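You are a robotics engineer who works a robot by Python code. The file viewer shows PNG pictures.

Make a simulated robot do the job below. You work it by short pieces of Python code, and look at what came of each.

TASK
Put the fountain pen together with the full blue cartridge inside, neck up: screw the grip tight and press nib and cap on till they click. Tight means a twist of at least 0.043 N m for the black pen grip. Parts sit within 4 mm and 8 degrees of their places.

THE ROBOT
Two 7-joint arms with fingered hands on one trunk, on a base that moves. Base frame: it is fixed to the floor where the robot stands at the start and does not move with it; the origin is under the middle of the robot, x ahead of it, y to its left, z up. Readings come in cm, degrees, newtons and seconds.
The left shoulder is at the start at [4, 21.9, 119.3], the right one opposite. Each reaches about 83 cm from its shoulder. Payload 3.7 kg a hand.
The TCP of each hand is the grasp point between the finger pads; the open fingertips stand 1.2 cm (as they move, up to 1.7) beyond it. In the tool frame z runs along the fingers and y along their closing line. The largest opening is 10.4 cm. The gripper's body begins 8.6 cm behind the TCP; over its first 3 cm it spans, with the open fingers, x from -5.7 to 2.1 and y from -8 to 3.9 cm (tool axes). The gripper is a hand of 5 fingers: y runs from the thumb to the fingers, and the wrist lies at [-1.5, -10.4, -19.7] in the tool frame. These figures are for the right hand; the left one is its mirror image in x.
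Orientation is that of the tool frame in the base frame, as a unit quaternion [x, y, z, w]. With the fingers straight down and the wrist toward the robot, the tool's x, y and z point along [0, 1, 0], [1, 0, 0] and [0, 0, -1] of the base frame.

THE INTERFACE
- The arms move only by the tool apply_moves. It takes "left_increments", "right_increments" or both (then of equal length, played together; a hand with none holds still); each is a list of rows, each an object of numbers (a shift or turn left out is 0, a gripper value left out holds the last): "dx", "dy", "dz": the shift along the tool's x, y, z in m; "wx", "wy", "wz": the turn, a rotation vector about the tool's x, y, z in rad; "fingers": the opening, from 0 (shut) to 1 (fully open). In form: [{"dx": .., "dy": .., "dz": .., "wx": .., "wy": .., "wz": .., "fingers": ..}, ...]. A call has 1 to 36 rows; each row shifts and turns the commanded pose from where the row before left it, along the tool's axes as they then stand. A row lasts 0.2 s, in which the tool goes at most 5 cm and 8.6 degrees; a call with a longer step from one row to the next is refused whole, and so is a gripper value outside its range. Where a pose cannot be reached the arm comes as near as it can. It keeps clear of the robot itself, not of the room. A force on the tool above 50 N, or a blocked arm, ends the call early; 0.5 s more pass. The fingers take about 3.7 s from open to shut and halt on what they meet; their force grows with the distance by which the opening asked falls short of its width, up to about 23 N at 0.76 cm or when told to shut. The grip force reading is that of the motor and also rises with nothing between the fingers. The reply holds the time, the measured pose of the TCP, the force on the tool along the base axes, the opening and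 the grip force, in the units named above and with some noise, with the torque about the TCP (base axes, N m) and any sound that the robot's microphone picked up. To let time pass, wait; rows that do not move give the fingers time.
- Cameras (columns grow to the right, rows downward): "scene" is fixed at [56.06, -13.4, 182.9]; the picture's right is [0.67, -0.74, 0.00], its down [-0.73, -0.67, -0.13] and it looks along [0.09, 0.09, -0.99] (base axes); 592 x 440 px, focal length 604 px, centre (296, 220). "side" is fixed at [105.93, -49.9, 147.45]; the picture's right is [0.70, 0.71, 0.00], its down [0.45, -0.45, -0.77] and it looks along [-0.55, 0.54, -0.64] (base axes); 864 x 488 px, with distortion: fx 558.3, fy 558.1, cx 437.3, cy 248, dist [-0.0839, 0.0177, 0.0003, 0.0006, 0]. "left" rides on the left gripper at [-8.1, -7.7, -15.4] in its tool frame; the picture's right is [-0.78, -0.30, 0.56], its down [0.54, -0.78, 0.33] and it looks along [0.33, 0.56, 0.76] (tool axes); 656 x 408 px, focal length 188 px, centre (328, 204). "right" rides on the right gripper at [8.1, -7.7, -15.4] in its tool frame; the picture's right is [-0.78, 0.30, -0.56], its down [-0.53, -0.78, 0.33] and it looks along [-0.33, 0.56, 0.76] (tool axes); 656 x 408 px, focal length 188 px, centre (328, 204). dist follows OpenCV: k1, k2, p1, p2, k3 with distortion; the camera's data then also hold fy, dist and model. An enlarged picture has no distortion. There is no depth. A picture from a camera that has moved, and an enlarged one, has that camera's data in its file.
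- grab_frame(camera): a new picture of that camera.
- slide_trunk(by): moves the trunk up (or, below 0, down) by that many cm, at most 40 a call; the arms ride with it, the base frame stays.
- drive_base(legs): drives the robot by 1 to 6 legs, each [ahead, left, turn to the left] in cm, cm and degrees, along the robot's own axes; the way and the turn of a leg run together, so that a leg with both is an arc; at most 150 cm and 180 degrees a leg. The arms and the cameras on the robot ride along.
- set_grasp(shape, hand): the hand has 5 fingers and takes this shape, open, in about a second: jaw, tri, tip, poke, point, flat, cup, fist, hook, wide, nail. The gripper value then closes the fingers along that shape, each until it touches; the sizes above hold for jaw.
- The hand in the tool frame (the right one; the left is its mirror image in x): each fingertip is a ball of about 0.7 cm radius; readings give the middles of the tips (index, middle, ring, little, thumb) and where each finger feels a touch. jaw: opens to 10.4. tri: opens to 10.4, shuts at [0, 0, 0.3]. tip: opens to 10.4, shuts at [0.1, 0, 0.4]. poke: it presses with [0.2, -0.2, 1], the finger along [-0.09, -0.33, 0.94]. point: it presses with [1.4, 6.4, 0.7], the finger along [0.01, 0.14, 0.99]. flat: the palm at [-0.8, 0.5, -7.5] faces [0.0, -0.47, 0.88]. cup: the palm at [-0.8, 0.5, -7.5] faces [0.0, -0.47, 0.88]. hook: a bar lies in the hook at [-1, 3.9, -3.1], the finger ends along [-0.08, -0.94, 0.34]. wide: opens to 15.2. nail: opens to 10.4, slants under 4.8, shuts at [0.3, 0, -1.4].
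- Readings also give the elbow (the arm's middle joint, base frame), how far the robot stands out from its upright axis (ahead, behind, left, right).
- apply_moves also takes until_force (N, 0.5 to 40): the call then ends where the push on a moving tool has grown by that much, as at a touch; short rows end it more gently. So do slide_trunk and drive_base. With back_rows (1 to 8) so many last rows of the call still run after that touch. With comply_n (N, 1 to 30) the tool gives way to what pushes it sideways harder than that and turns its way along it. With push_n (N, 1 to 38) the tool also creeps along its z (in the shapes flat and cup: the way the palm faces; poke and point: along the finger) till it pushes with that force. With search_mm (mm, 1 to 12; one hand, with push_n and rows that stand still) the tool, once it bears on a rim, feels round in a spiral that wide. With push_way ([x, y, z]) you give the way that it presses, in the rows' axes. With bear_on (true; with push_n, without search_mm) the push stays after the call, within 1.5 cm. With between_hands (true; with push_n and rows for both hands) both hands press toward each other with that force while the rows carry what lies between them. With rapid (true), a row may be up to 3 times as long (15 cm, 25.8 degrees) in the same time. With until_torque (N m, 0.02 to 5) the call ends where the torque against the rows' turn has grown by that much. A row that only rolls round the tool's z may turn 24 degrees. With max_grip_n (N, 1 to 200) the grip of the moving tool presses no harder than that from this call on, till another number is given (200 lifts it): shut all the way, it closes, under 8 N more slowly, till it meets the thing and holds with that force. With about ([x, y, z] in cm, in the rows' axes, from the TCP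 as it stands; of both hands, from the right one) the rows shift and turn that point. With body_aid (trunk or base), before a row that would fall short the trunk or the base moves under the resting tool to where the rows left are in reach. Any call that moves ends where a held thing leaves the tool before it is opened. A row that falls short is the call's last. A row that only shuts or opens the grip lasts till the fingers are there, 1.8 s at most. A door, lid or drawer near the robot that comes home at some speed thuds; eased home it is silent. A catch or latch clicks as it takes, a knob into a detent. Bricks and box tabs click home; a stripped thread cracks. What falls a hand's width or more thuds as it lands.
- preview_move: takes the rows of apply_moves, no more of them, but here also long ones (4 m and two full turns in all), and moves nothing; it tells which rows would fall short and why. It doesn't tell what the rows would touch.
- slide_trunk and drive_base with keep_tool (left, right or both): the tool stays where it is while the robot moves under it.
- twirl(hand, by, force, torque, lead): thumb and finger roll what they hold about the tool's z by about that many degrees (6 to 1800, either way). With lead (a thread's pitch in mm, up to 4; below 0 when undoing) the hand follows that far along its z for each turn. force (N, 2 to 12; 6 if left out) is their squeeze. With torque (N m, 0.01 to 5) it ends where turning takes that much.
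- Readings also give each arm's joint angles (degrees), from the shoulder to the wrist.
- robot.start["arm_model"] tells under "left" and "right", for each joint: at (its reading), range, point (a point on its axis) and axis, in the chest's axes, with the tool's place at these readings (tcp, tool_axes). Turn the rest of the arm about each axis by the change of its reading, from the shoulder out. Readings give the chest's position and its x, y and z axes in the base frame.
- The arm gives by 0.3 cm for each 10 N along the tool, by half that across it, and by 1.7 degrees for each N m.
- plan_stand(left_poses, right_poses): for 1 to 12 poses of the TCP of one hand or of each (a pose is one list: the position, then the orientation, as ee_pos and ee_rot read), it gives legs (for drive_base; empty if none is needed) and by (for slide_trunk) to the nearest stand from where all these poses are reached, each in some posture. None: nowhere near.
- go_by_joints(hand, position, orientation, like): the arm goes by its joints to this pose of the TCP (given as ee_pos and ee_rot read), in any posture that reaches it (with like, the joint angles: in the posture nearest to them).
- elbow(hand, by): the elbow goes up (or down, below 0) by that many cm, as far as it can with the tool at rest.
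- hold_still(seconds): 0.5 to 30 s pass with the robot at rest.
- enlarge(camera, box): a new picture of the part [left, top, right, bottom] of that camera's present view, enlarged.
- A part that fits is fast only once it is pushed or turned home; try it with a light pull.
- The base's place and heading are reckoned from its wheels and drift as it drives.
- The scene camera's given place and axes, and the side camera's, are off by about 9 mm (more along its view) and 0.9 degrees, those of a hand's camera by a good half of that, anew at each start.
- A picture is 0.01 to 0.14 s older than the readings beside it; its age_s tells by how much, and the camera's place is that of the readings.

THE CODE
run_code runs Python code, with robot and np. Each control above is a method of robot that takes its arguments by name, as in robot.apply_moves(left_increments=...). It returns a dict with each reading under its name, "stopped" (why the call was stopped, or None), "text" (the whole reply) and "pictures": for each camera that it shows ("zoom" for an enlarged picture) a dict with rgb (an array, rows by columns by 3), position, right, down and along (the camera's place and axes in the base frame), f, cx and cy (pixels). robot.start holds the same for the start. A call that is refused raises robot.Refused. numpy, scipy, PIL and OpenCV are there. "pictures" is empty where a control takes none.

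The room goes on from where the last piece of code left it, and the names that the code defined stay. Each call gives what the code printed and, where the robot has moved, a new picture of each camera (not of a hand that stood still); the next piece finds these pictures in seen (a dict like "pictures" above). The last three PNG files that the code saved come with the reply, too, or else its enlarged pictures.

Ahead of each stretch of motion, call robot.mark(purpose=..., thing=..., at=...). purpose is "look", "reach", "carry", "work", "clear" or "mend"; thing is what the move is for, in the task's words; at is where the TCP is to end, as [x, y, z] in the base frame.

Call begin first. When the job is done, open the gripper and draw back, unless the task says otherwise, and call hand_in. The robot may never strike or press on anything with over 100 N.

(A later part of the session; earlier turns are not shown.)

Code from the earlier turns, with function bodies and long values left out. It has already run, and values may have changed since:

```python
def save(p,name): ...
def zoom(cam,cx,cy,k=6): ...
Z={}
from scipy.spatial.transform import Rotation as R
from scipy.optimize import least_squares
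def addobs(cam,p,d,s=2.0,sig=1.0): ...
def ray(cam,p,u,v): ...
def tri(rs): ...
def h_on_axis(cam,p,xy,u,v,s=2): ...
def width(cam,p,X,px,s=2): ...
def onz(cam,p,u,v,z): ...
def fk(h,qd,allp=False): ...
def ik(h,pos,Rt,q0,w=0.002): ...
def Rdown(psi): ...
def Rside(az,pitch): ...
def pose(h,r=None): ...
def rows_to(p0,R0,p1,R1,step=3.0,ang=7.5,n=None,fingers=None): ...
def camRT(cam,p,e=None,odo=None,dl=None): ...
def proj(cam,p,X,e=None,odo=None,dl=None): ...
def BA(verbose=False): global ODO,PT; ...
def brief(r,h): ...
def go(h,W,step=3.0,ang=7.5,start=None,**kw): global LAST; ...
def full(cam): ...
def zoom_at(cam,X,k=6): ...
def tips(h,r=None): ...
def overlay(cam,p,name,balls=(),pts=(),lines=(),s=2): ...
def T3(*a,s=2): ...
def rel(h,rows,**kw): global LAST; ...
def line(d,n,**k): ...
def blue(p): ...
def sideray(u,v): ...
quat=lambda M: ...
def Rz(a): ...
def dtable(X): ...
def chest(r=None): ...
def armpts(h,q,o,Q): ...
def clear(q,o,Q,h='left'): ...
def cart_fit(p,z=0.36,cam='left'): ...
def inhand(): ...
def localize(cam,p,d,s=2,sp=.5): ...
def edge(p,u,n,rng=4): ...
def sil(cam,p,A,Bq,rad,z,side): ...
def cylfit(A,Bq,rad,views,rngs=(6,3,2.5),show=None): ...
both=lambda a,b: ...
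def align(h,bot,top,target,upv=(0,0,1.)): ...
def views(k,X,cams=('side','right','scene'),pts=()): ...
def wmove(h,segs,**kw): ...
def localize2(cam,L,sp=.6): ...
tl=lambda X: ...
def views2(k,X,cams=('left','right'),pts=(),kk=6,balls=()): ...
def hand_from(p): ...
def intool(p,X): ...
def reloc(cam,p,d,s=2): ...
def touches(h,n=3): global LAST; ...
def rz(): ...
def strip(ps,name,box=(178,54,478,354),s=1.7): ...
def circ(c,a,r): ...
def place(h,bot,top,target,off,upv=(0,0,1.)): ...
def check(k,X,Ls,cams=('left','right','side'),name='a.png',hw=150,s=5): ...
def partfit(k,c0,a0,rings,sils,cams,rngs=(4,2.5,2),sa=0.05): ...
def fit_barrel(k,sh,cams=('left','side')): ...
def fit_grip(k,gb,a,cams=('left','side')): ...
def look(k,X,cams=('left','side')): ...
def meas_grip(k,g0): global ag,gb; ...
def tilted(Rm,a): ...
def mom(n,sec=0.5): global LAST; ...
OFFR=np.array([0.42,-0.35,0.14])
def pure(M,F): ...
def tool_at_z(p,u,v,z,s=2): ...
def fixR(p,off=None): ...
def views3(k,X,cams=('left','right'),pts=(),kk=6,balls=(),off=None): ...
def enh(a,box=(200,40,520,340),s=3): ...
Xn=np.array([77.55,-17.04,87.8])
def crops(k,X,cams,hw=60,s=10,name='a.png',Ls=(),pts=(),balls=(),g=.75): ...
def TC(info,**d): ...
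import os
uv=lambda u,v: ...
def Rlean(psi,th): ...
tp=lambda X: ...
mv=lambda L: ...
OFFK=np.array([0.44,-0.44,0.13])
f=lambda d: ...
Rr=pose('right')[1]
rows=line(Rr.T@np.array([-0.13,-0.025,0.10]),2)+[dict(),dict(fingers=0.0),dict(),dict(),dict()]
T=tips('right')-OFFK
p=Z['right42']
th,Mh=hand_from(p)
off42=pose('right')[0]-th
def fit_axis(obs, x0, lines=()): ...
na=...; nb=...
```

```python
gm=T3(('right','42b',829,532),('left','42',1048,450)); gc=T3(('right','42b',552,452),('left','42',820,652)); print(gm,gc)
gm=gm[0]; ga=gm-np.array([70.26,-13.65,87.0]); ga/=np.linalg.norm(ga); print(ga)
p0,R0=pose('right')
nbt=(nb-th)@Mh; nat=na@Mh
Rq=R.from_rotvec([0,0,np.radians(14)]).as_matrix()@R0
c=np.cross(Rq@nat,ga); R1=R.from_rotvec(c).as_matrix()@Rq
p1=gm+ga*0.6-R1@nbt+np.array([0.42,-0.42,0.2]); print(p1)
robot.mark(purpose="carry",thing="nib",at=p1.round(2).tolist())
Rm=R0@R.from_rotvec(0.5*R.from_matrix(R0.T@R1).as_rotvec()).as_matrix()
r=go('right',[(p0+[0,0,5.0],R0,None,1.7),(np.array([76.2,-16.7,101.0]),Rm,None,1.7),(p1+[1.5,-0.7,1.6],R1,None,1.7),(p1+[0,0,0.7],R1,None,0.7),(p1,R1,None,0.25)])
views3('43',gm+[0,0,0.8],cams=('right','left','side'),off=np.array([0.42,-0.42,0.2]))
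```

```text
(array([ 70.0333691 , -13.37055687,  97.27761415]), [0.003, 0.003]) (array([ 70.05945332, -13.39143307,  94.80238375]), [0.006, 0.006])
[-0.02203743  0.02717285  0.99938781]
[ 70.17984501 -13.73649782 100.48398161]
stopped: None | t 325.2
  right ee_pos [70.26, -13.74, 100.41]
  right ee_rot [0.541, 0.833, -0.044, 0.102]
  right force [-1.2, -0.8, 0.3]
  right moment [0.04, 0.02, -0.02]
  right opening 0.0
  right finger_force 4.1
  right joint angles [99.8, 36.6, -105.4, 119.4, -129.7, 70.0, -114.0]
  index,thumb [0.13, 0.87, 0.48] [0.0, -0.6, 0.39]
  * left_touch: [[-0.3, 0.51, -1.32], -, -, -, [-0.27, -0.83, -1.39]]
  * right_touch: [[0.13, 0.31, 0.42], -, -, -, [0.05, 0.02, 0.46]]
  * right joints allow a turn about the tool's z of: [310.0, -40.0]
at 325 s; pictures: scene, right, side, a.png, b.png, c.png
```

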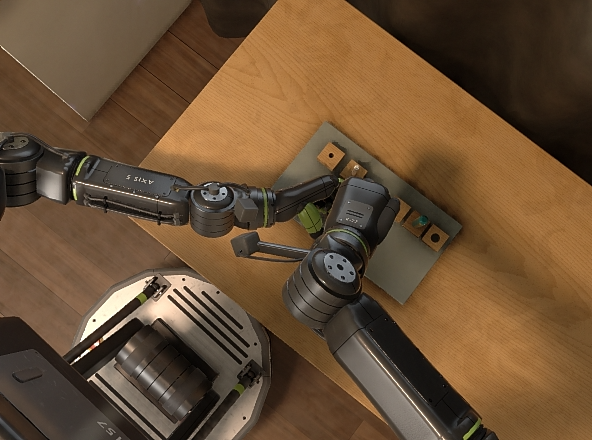

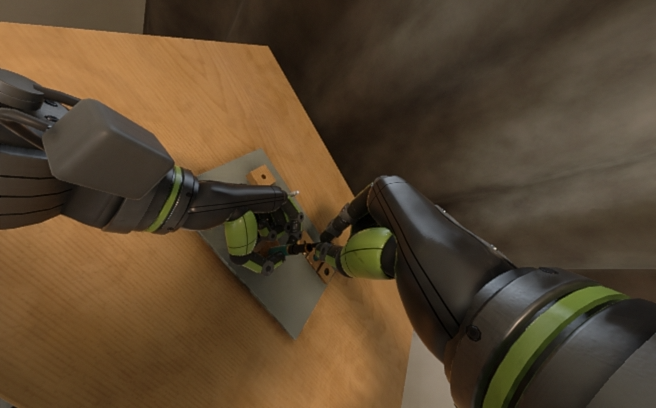

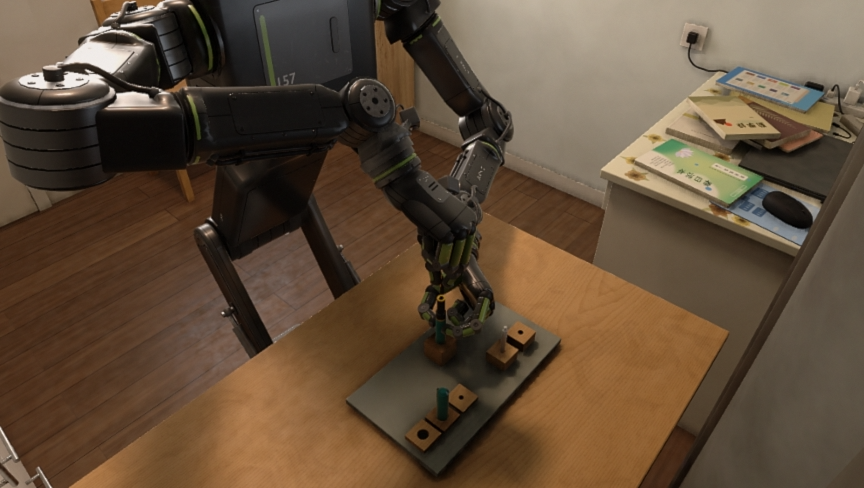

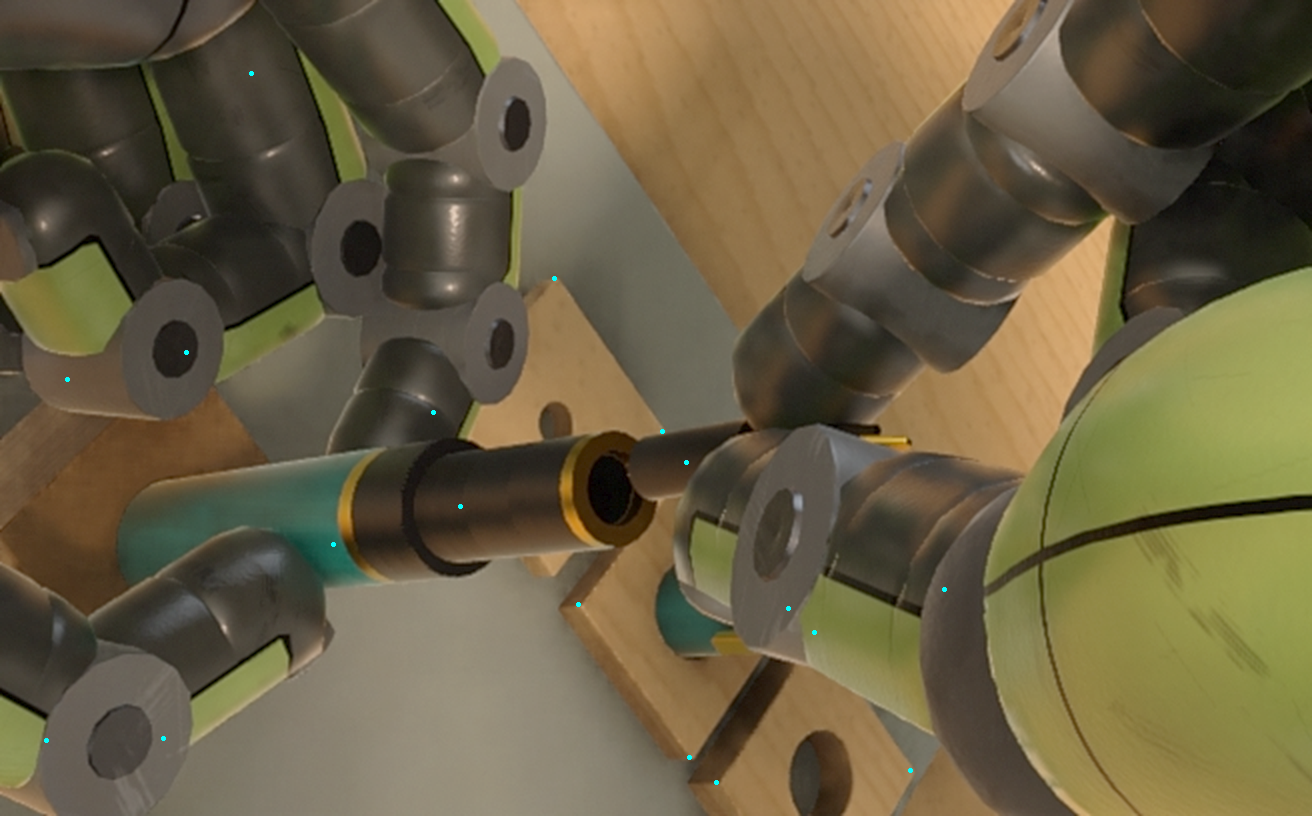

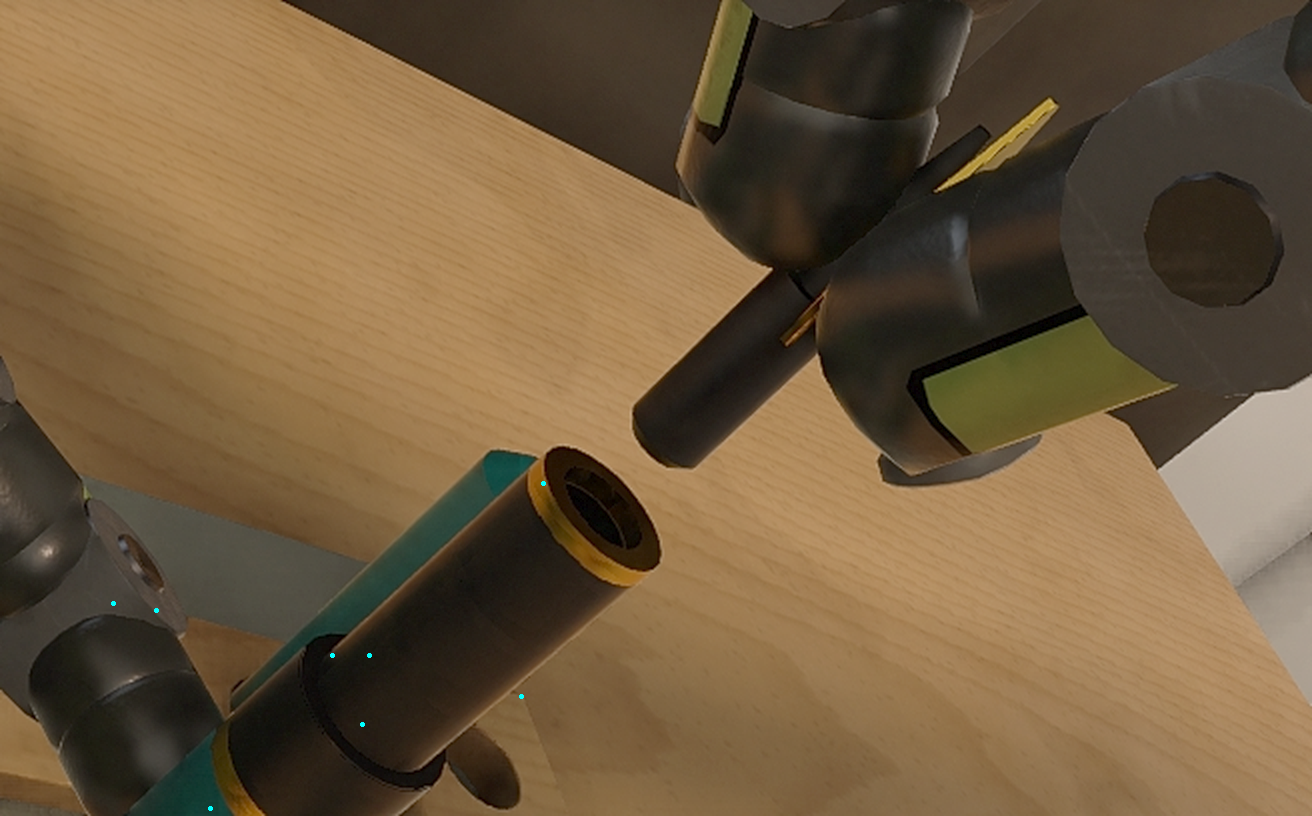

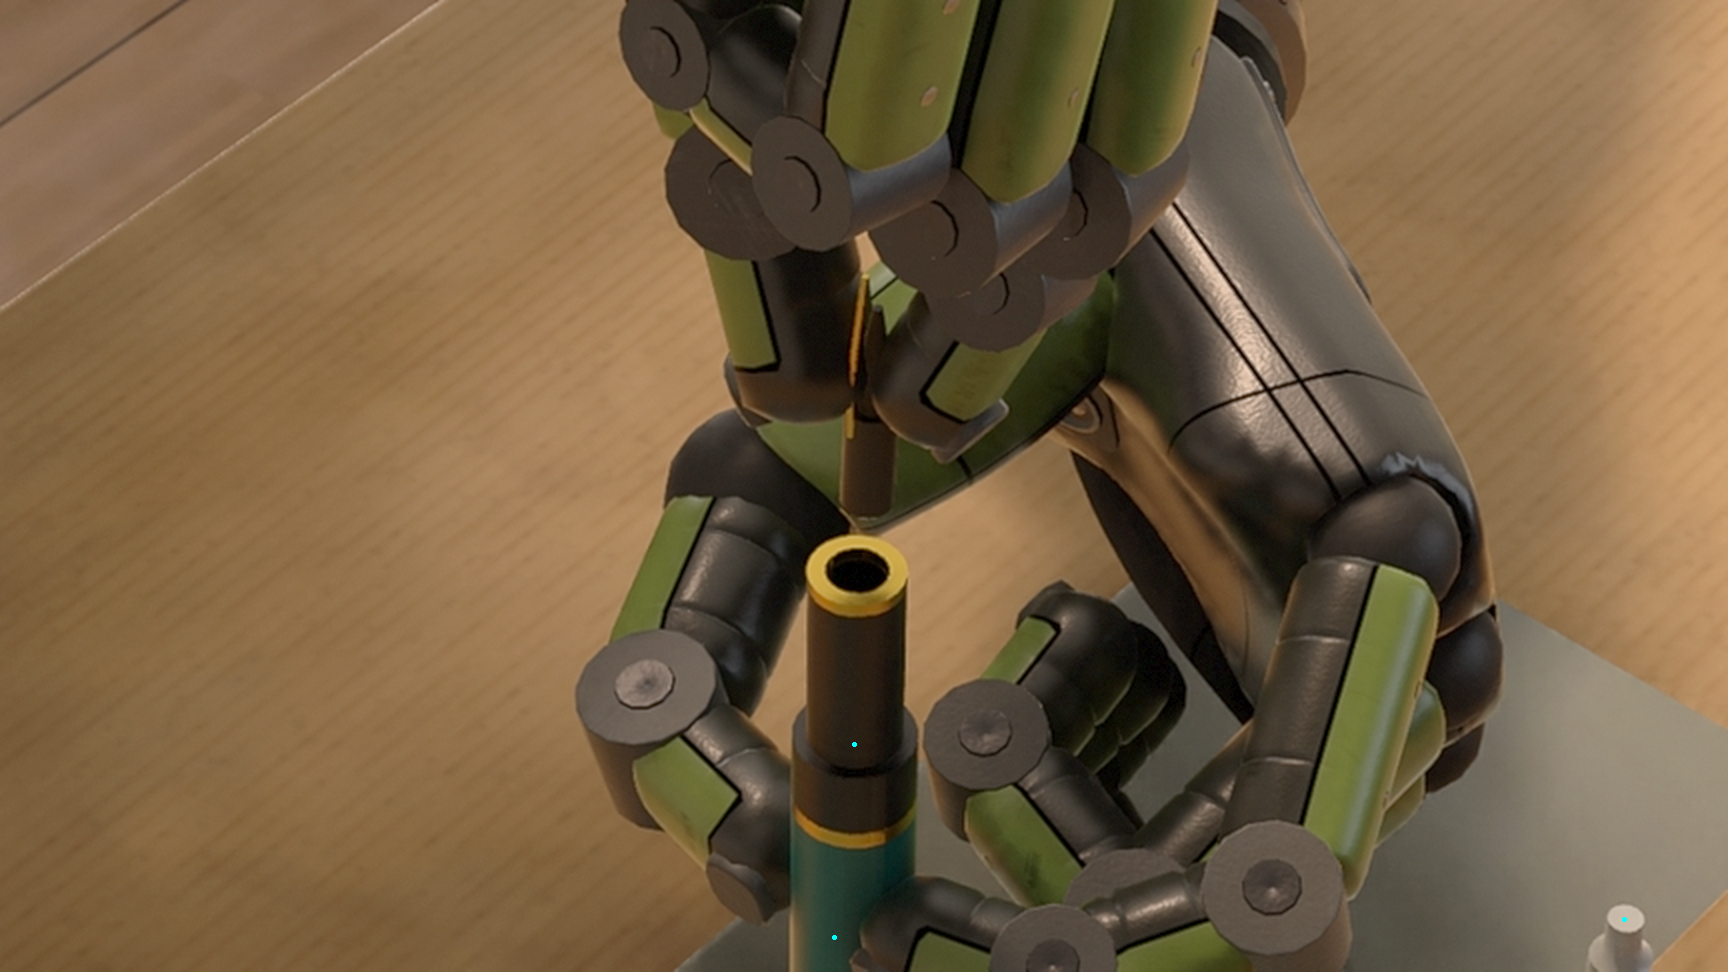

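```python
k='43'
gm=T3(('right',k,614,490),('left',k,603,509),('side',k,857,569)); gc=T3(('right',k,462,508),('left',k,372,713),('side',k,854,738))
nf=T3(('right',k,657,469),('left',k,663,436),('side',k,866,496)); ft=T3(('right',k,877,430),('left',k,983,131),('side',k,877,312))
for x in (gm,gc,nf,ft): print(x)
gm,gc,nf,ft=gm[0],gc[0],nf[0],ft[0]
ga=(gm-gc)/np.linalg.norm(gm-gc); na=(ft-nf)/np.linalg.norm(ft-nf); print(ga,na,np.degrees(np.arccos(ga@na)))
e=nf-gm; print('height',e@ga,'lateral',e-ga*(e@ga))
check(k,gm+ga*.5,[circ(nf,na,.285),circ(nf+na*1.4,na,.285),[nf-na*1,ft],circ(gm,ga,.34),circ(gm,ga,.55),circ(gc,ga,.68),[gc,gm+ga*1]],hw=260,s=2.5)
```

```text
(array([ 70.17345825, -13.59592256,  97.0949082 ]), [0.084, 0.083, 0.027])
(array([ 70.24407458, -13.64835891,  94.55745883]), [0.041, 0.041, 0.008])
(array([ 70.06425365, -13.35309012,  97.92854938]), [0.062, 0.064, 0.011])
(array([ 70.16103148, -13.33201714, 100.6920439 ]), [0.092, 0.112, 0.046])
[-0.02781295  0.02065258  0.99939978] [0.03499762 0.00762059 0.99935834] 3.6760561887245715
height 0.8411932259724397 lateral [-0.08580854  0.22545964 -0.00704714]
at 325 s; pictures: a.png
```

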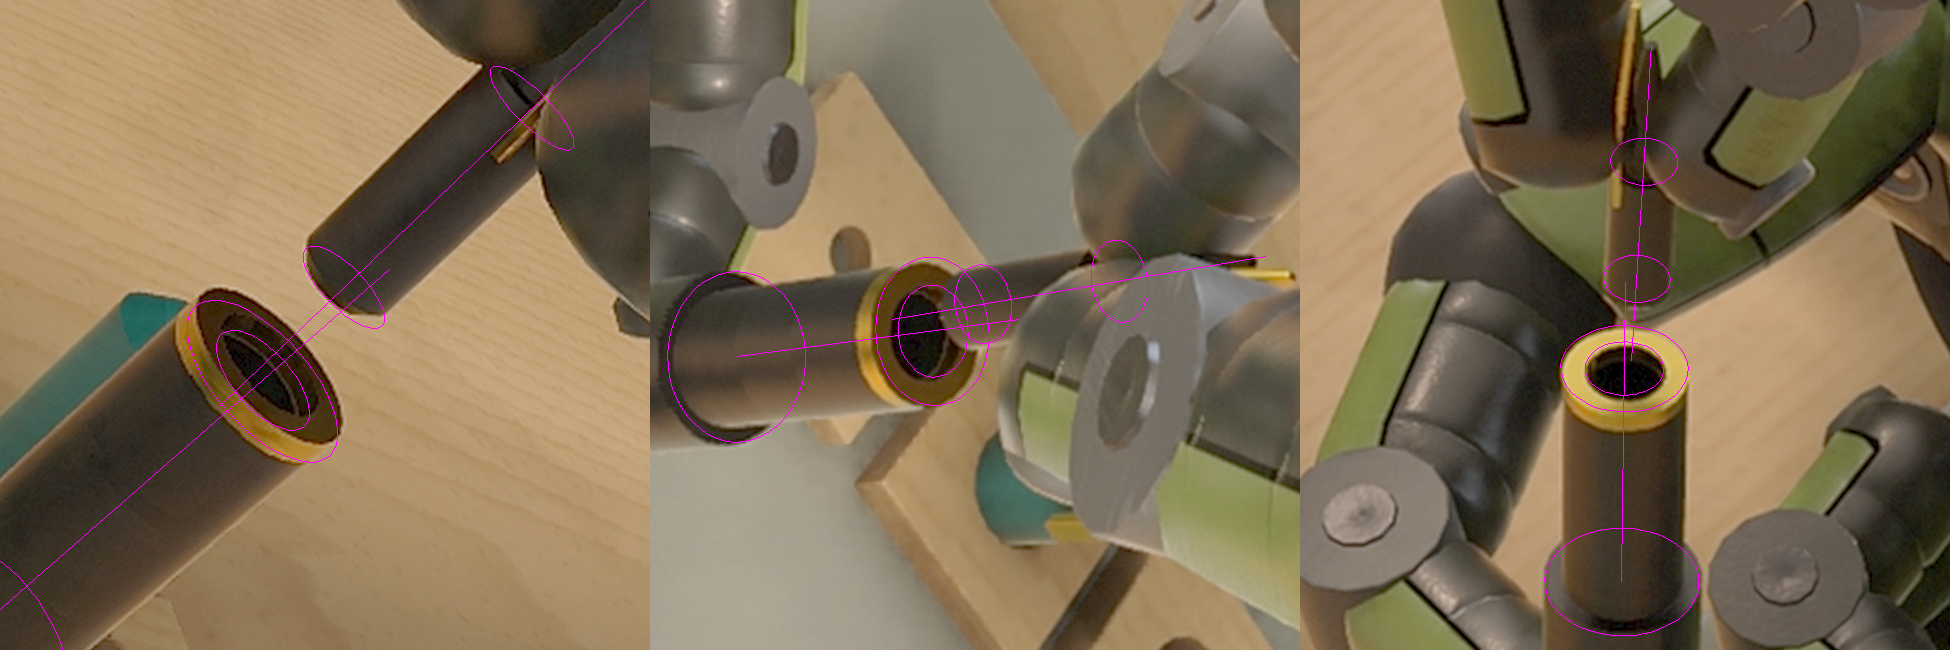

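```python
def relT(k,X0,anchor,obs,w=None):
    offs={c:np.array(anchor[c])-proj(c,Z[c+k],X0)*2 for c in obs}
    o=least_squares(lambda X:np.concatenate([proj(c,Z[c+k],X)*2+offs[c]-obs[c] for c in obs]),X0); return o.x,o.fun.round(1)
A=dict(right=(614,490),left=(603,509),side=(857,569))
for cams in (('left','side'),('right','side'),('left','right'),('left','right','side')):
    g=lambda d:relT(k,gm,A,{c:d[c] for c in cams})
    gc_,r1=g(dict(right=(462,508),left=(372,713),side=(854,738))); nf_,r2=g(dict(right=(655,469),left=(663,436),side=(866,498))); ft_,r3=g(dict(right=(877,430),left=(983,131),side=(877,312)))
    ga_=(gm-gc_)/np.linalg.norm(gm-gc_); na_=(ft_-nf_)/np.linalg.norm(ft_-nf_); e=nf_-gm
    print(cams,'ga',ga_.round(3),'na',na_.round(3),'h',(e@ga_).round(2),'lat',(e-ga_*(e@ga_)).round(2),r1,r2,r3)
```

```text
('left', 'side') ga [-0.011  0.01   1.   ] na [ 0.053 -0.012  0.999] h 0.81 lat [-0.1   0.25 -0.  ] [-0.  -0.  -0.1 -0. ] [0.7 0.7 1.6 0.1] [0.9 1.  2.4 0.1]
('right', 'side') ga [-0.036  0.025  0.999] na [0.032 0.012 0.999] h 0.84 lat [-0.07  0.21 -0.01] [-0.1  1.4  1.6 -0.2] [-0.   0.3  0.4 -0.1] [-0.1  1.1  1.4 -0.2]
('left', 'right') ga [-0.061  0.051  0.997] na [-0.002  0.041  0.999] h 0.79 lat [-0.01  0.16 -0.01] [-1.  -3.4 -2.2  4.1] [ 0.   0.1  0.  -0.1] [ 0.7  1.8  1.  -2.5]
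('left', 'right', 'side') ga [-0.025  0.018  1.   ] na [0.033 0.008 0.999] h 0.82 lat [-0.08  0.23 -0.01] [ 2.2 -4.1 -6.   2.3  0.8  1.8] [ 2.  -0.2 -2.  -0.7  1.4  1.3] [-1.4  3.7  4.3 -0.4  2.3 -3.1]
at 325 s; pictures: none, as the robot has not moved
```

```python
def trim(h,foot,off,shift,rotv,n=4,**kw):
    p0,R0=pose(h); dR=R.from_rotvec(rotv).as_matrix()
    p1=foot+off+np.array(shift)+dR@(p0-off-foot)
    return rel(h,rows_to(p0,R0,p1,dR@R0,n=n)+[dict()],**kw)
ga=np.array([-0.02,0.015,1.]); na=np.array([0.038,0.002,1.])
r=trim('right',nf,np.array([0.42,-0.42,0.2]),np.array([0.08,-0.22,0])-ga*0.5,np.cross(na,ga),n=5,until_force=2)
views3('44',gm+[0,0,0.8],cams=('right','left','side'),off=np.array([0.42,-0.42,0.2]))
```

```text
stopped: None | t 326.5
  right ee_pos [70.27, -13.86, 99.75]
  right ee_rot [0.542, 0.83, -0.032, 0.128]
  right force [-1.0, 0.2, -0.3]
  right moment [0.02, -0.01, 0.03]
  right opening 0.0
  right finger_force 3.9
  right joint angles [98.6, 36.8, -106.5, 121.4, -135.5, 71.3, -111.1]
  index,thumb [0.13, 0.87, 0.48] [0.0, -0.6, 0.39]
  * left_touch: [[-0.29, 0.45, -1.3], -, -, -, [-0.28, -0.78, -1.46]]
  * right_touch: [[0.07, 0.32, 0.4], -, -, -, [0.0, 0.06, 0.45]]
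  * right joints allow a turn about the tool's z of: [310.0, -40.0]
at 327 s; pictures: scene, right, side, a.png, b.png, c.png
```

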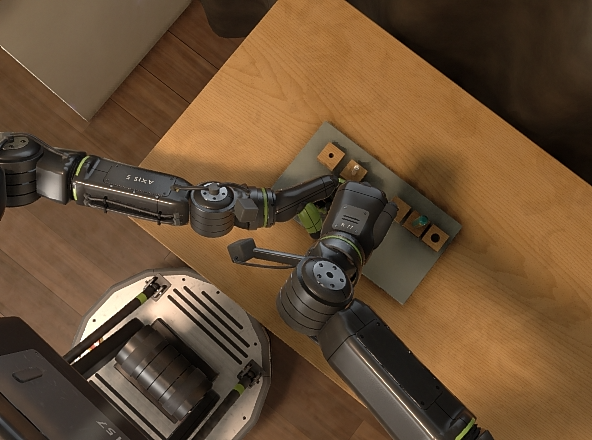

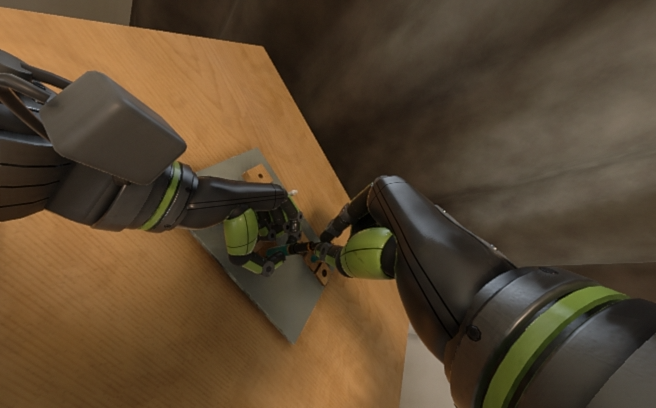

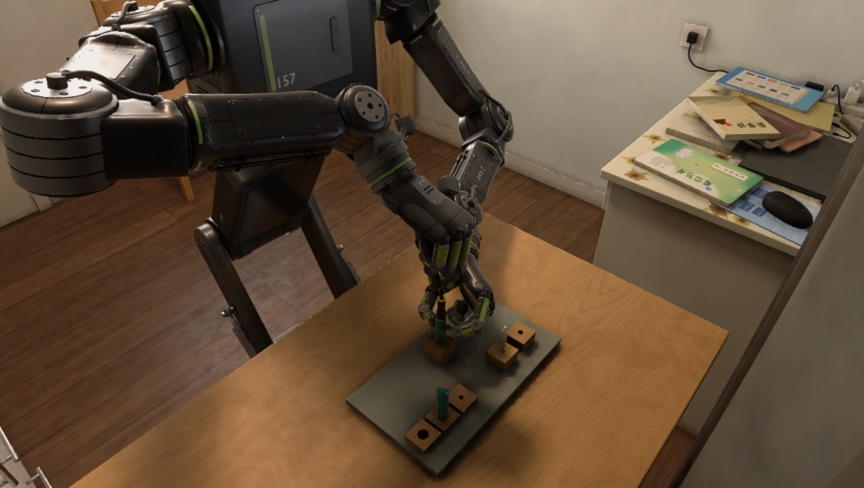

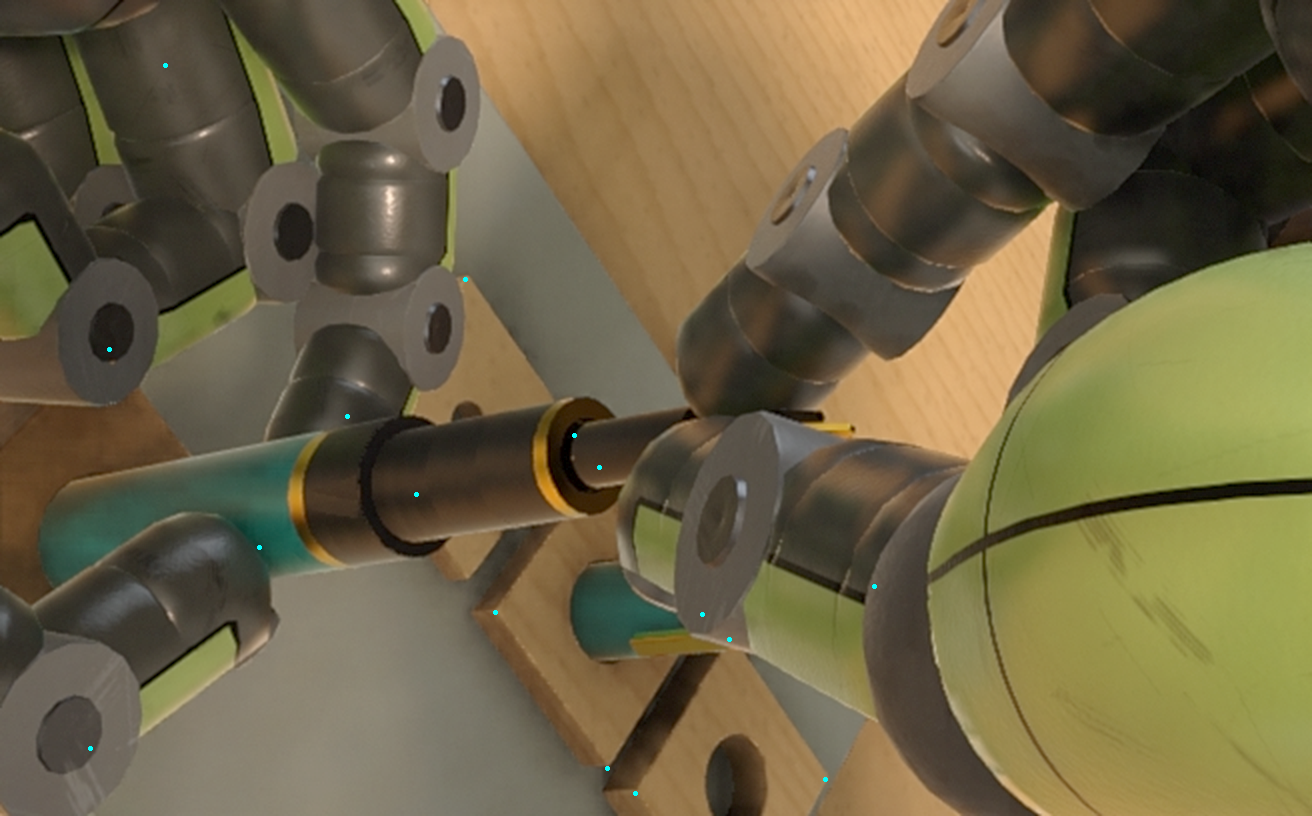

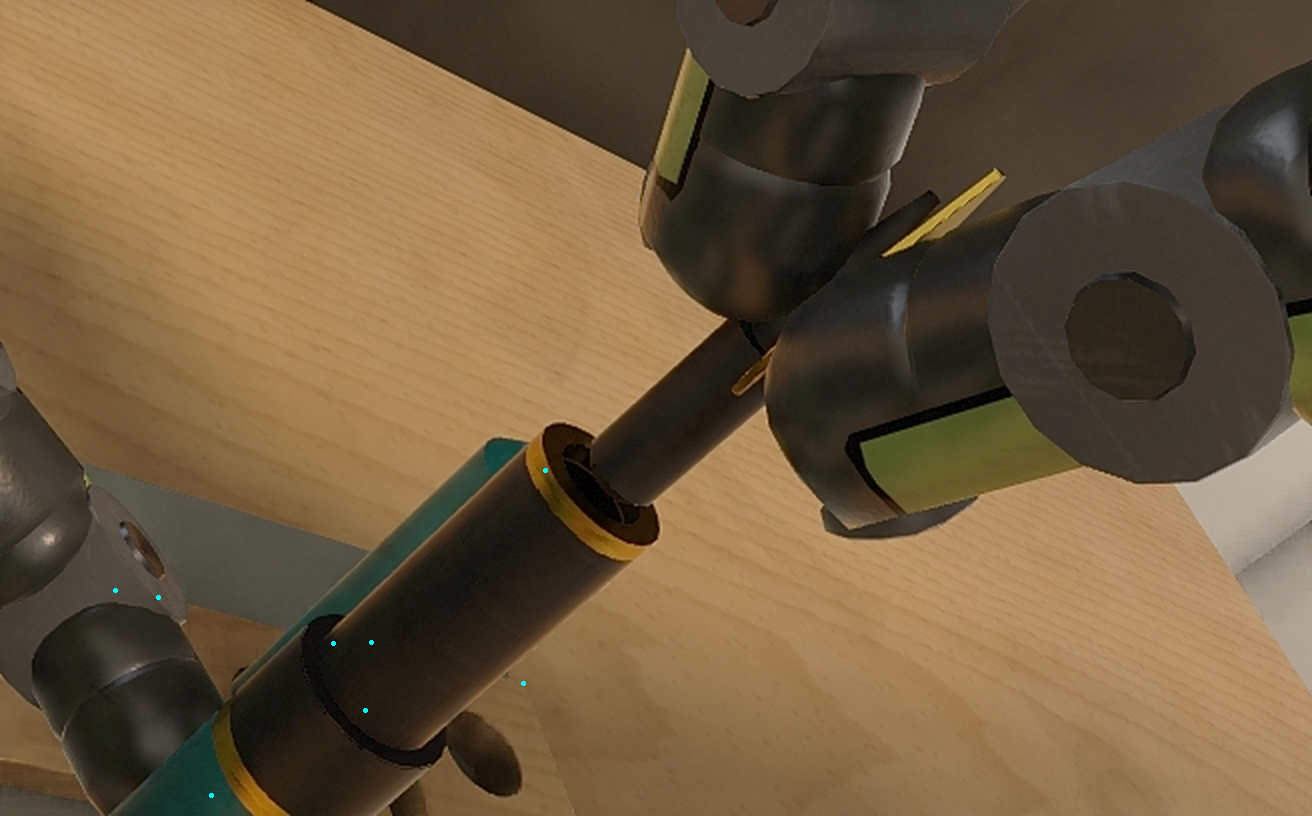

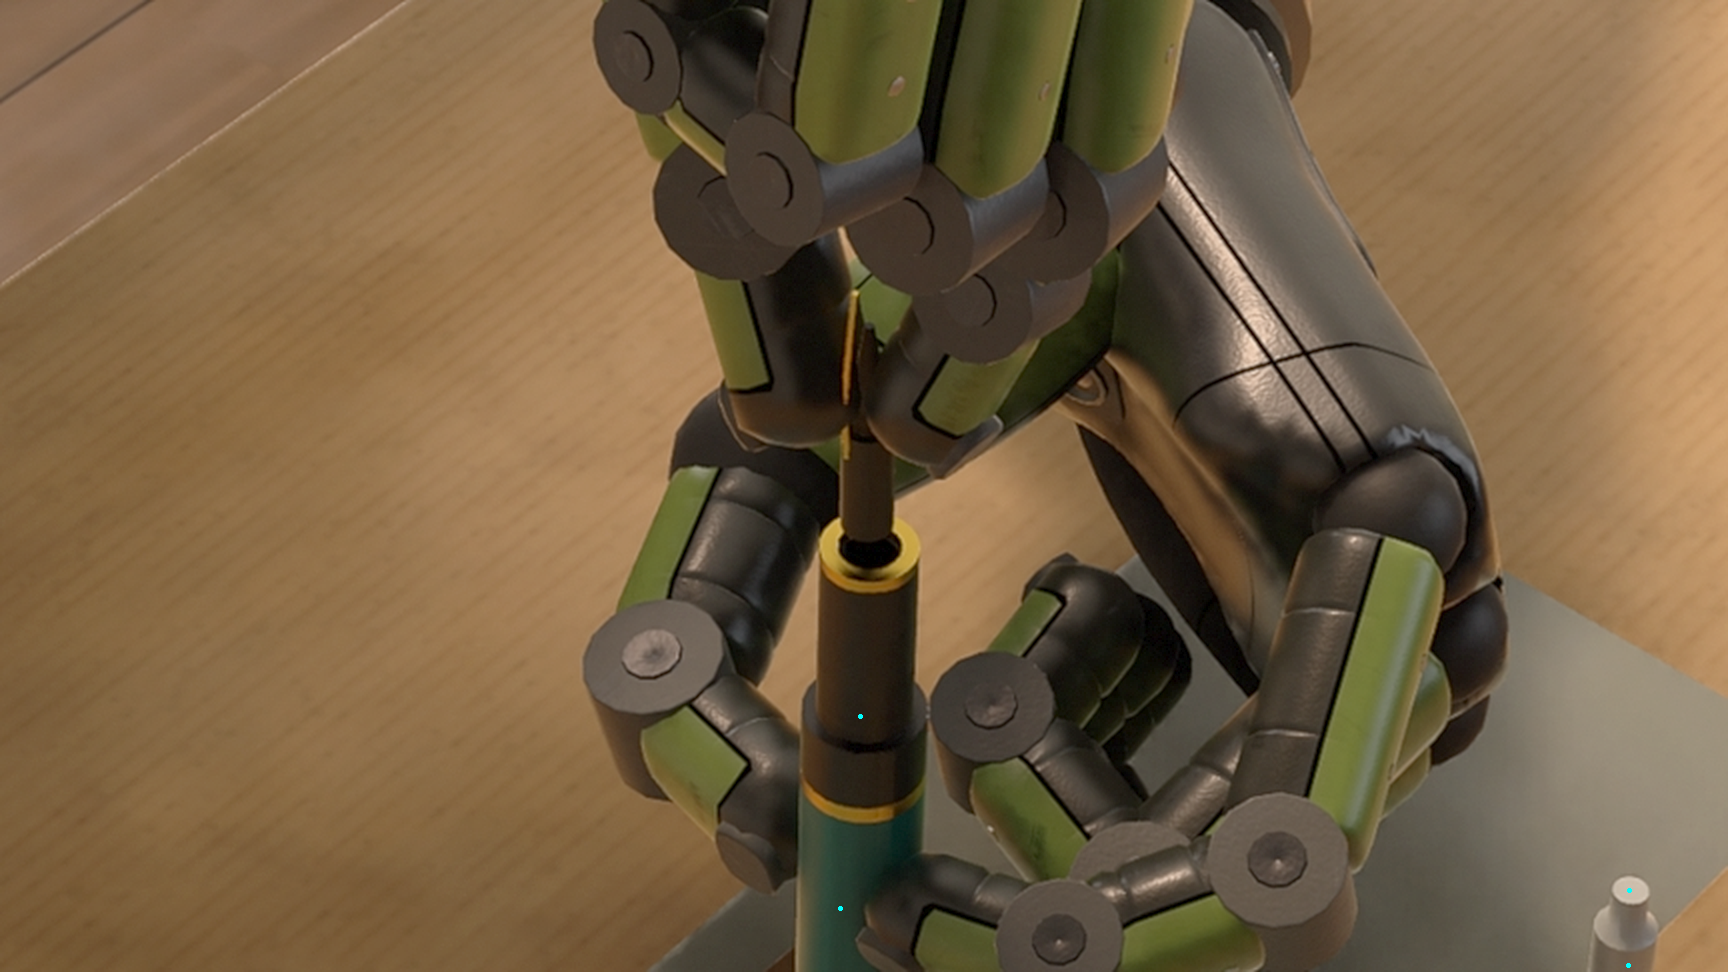

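```python
k='44'
A=dict(right=(588,455),left=(601,484),side=(870,547))
gm=T3(*[(c,k,*A[c]) for c in A])[0]
nf,r2=relT(k,gm,A,dict(right=(599,454),left=(623,472),side=(867,522))); e=nf-gm; print(gm,e,r2)
ga=np.array([-0.012,0.018,1.]); lat=e-ga*e[2]; print(lat)
if np.linalg.norm(lat)<0.15:
    robot.mark(purpose="carry",thing="nib",at=(pose('right')[0]-lat-ga*1.0).round(2).tolist())
    r=wmove('right',[(-lat-ga*0.06,1),(-ga*0.8,8)],until_force=2)
    views3('45',gm+[0,0,0.5],cams=('right','left','side'),off=np.array([0.42,-0.42,0.2])); os.remove('a.png')
```

```text
[ 70.28691076 -13.57180683  97.07417639] [-0.10970786  0.05970476  0.24826546] [-1.5 -0.1  0.9 -0.7  0.1  0.7]
[-0.10672867  0.05523598  0.        ]
stopped: None | t 328.8
  right ee_pos [70.58, -14.12, 98.78]
  right ee_rot [0.542, 0.83, -0.032, 0.128]
  right force [0.7, 0.0, -0.1]
  right moment [-0.01, -0.04, 0.02]
  right opening 0.0
  right finger_force 4.1
  right joint angles [97.4, 36.8, -107.2, 121.0, -137.2, 70.6, -110.7]
  index,thumb [0.13, 0.87, 0.48] [0.0, -0.6, 0.39]
  * left_touch: [[-0.47, 0.5, -1.3], -, -, -, [-0.27, -0.82, -1.45]]
  * right_touch: [[0.15, 0.31, 0.51], -, -, -, [0.02, 0.04, 0.32]]
  * right joints allow a turn about the tool's z of: [310.0, -40.0]
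at 329 s; pictures: scene, right, side, b.png, c.png
```

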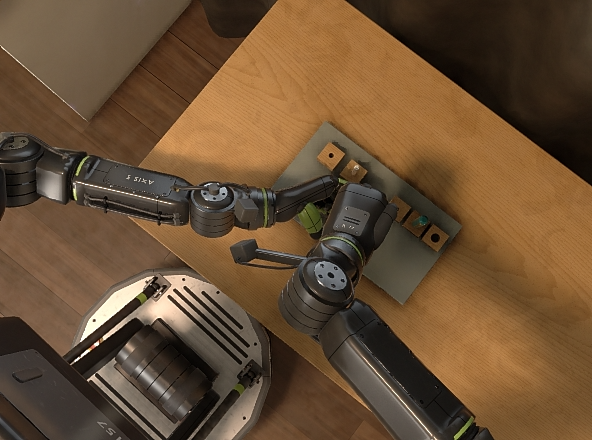

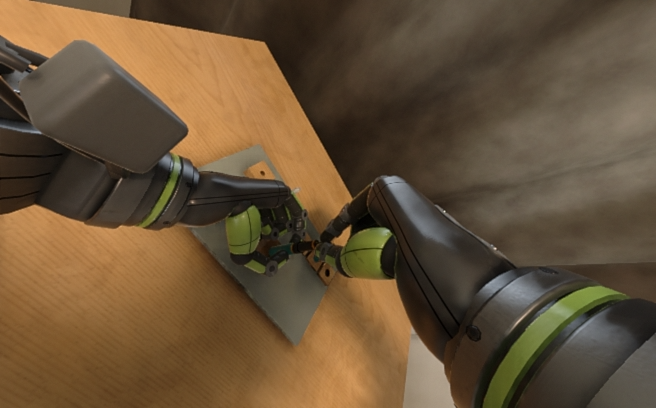

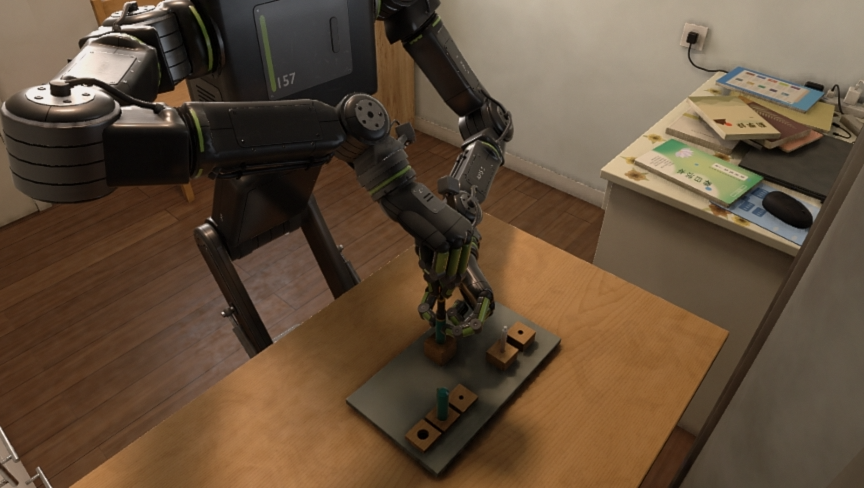

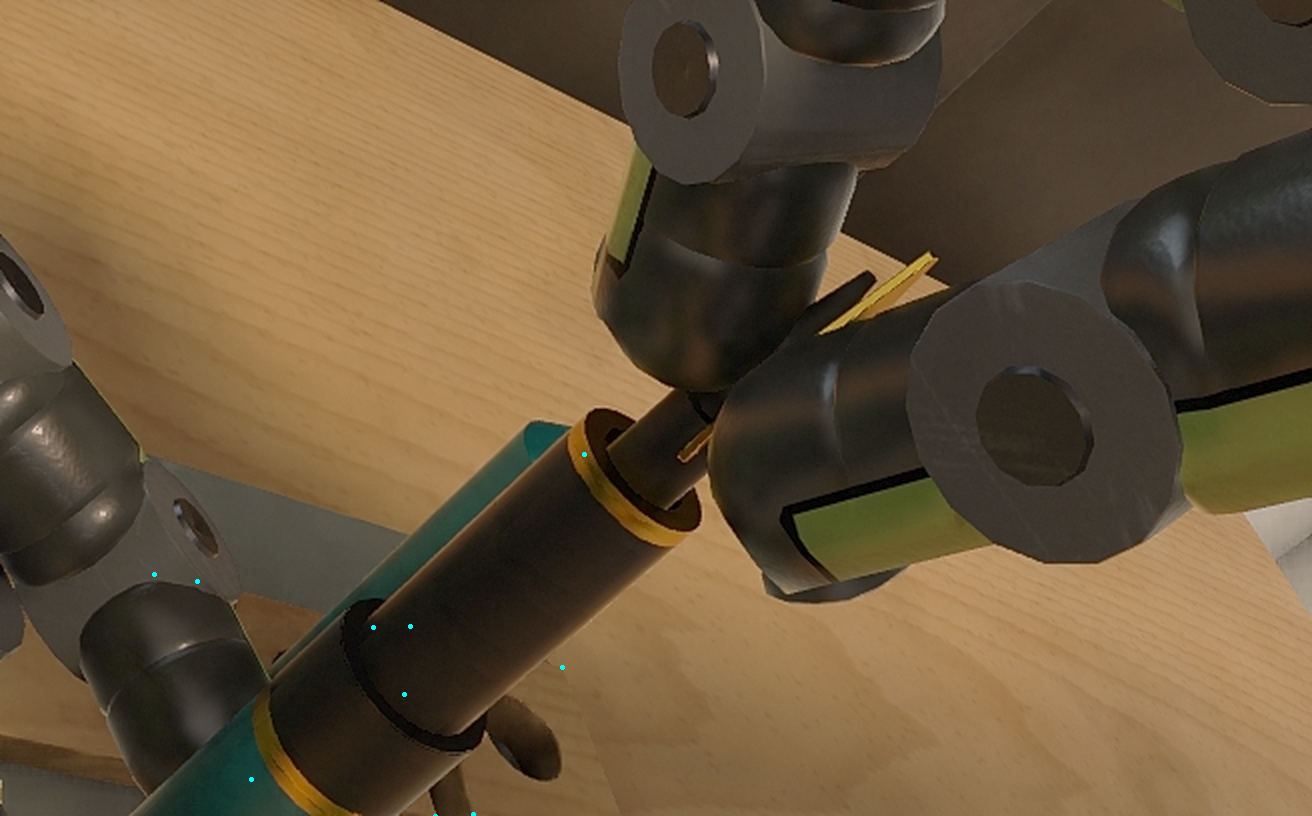

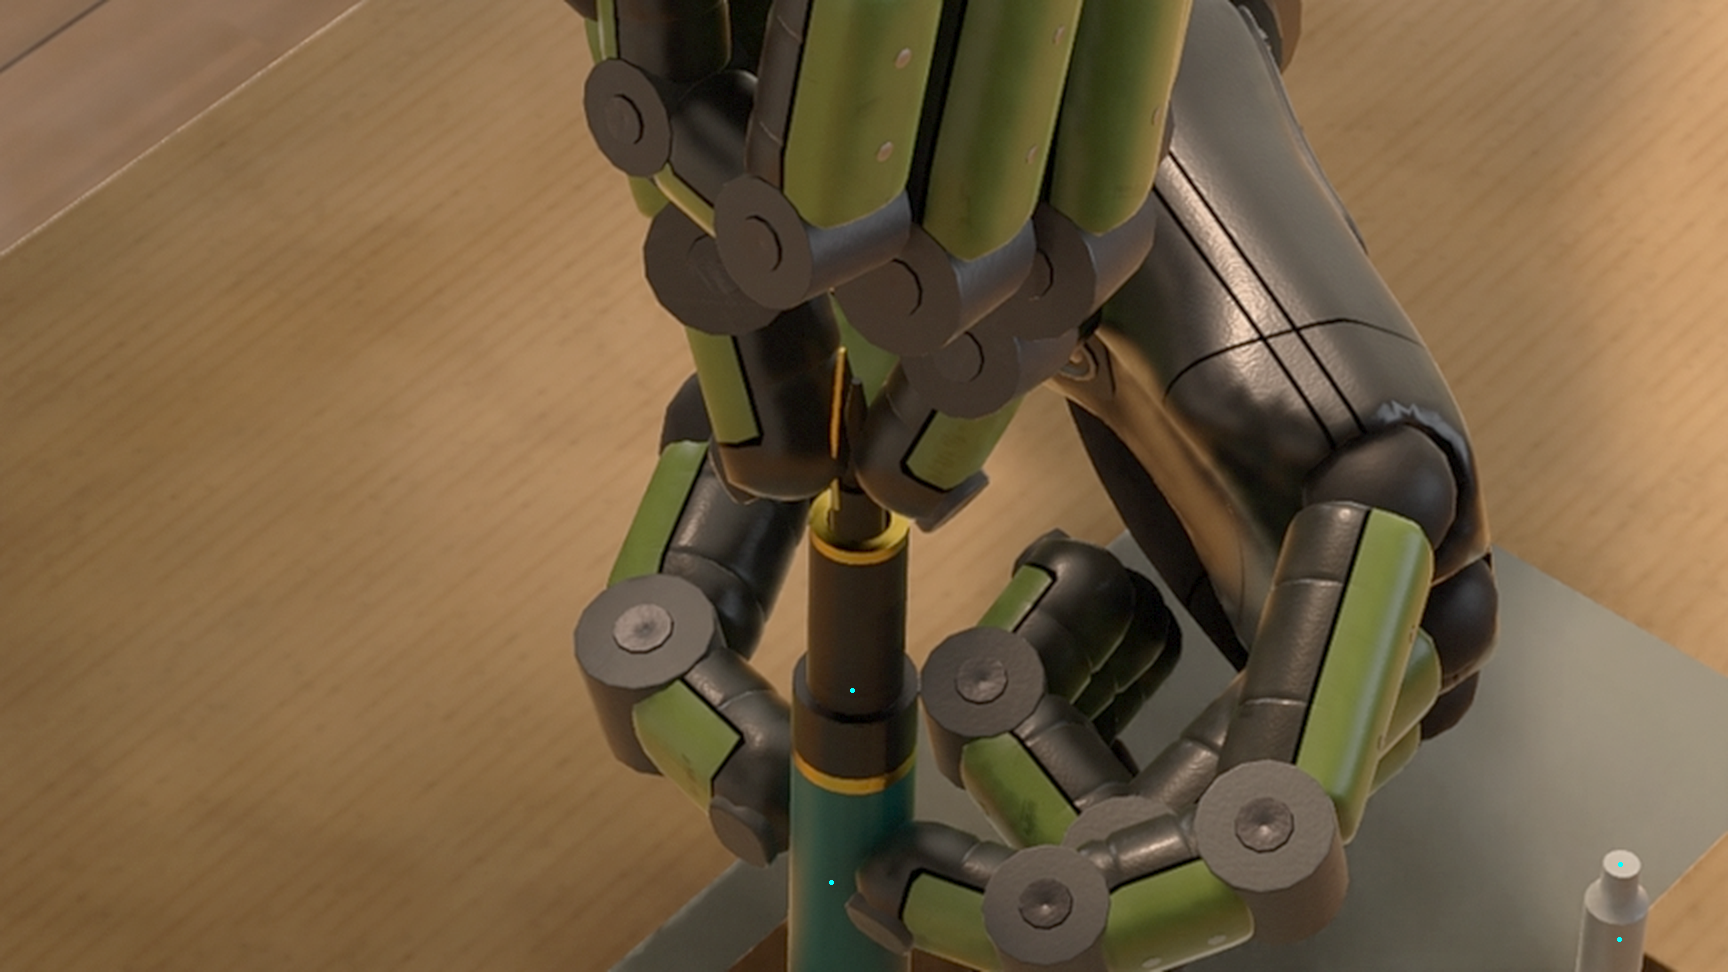

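```python
robot.mark(purpose="work",thing="nib",at=(pose('right')[0]-ga*0.7).round(2).tolist())
r=wmove('right',[((0,0,0),1),(-ga*0.8,16)],until_force=8,max_grip_n=10)
print(r['left_force'])
views3('46',gm+[0,0,0.5],cams=('right','left','side'),off=np.array([0.42,-0.42,0.2])); os.remove('a.png')
```

```text
stopped: stopped in row 15 (right hand): the force on the tool changed by as much as was asked; the commanded pose now lies on the row's line, as far along as the tool got | t 332.3
  right ee_pos [70.43, -14.02, 98.6]
  right ee_rot [0.541, 0.83, -0.031, 0.129]
  right force [0.4, -0.5, 3.5]
  right moment [-0.01, 0.01, 0.01]
  right opening 0.0
  right finger_force 9.9
  right joint angles [97.0, 36.8, -107.2, 121.0, -137.9, 70.5, -110.4]
  index,thumb [0.23, 0.78, 0.52] [0.08, -0.46, 0.28]
  * left_touch: [[-0.44, 0.55, -1.37], -, -, -, [-0.29, -0.89, -1.36]]
  * right_touch: [[0.07, 0.4, 0.57], -, -, -, [0.18, 0.06, 0.43]]
  * right joints allow a turn about the tool's z of: [310.0, -40.0]
  * heard: snap
  * stopped in row 15 (right hand): the force on the tool changed by as much as was asked; the commanded pose now lies on the row's line, as far along as the tool got
[0.9, 0.5, -0.6]
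at 332 s; pictures: scene, side, b.png, c.png
```

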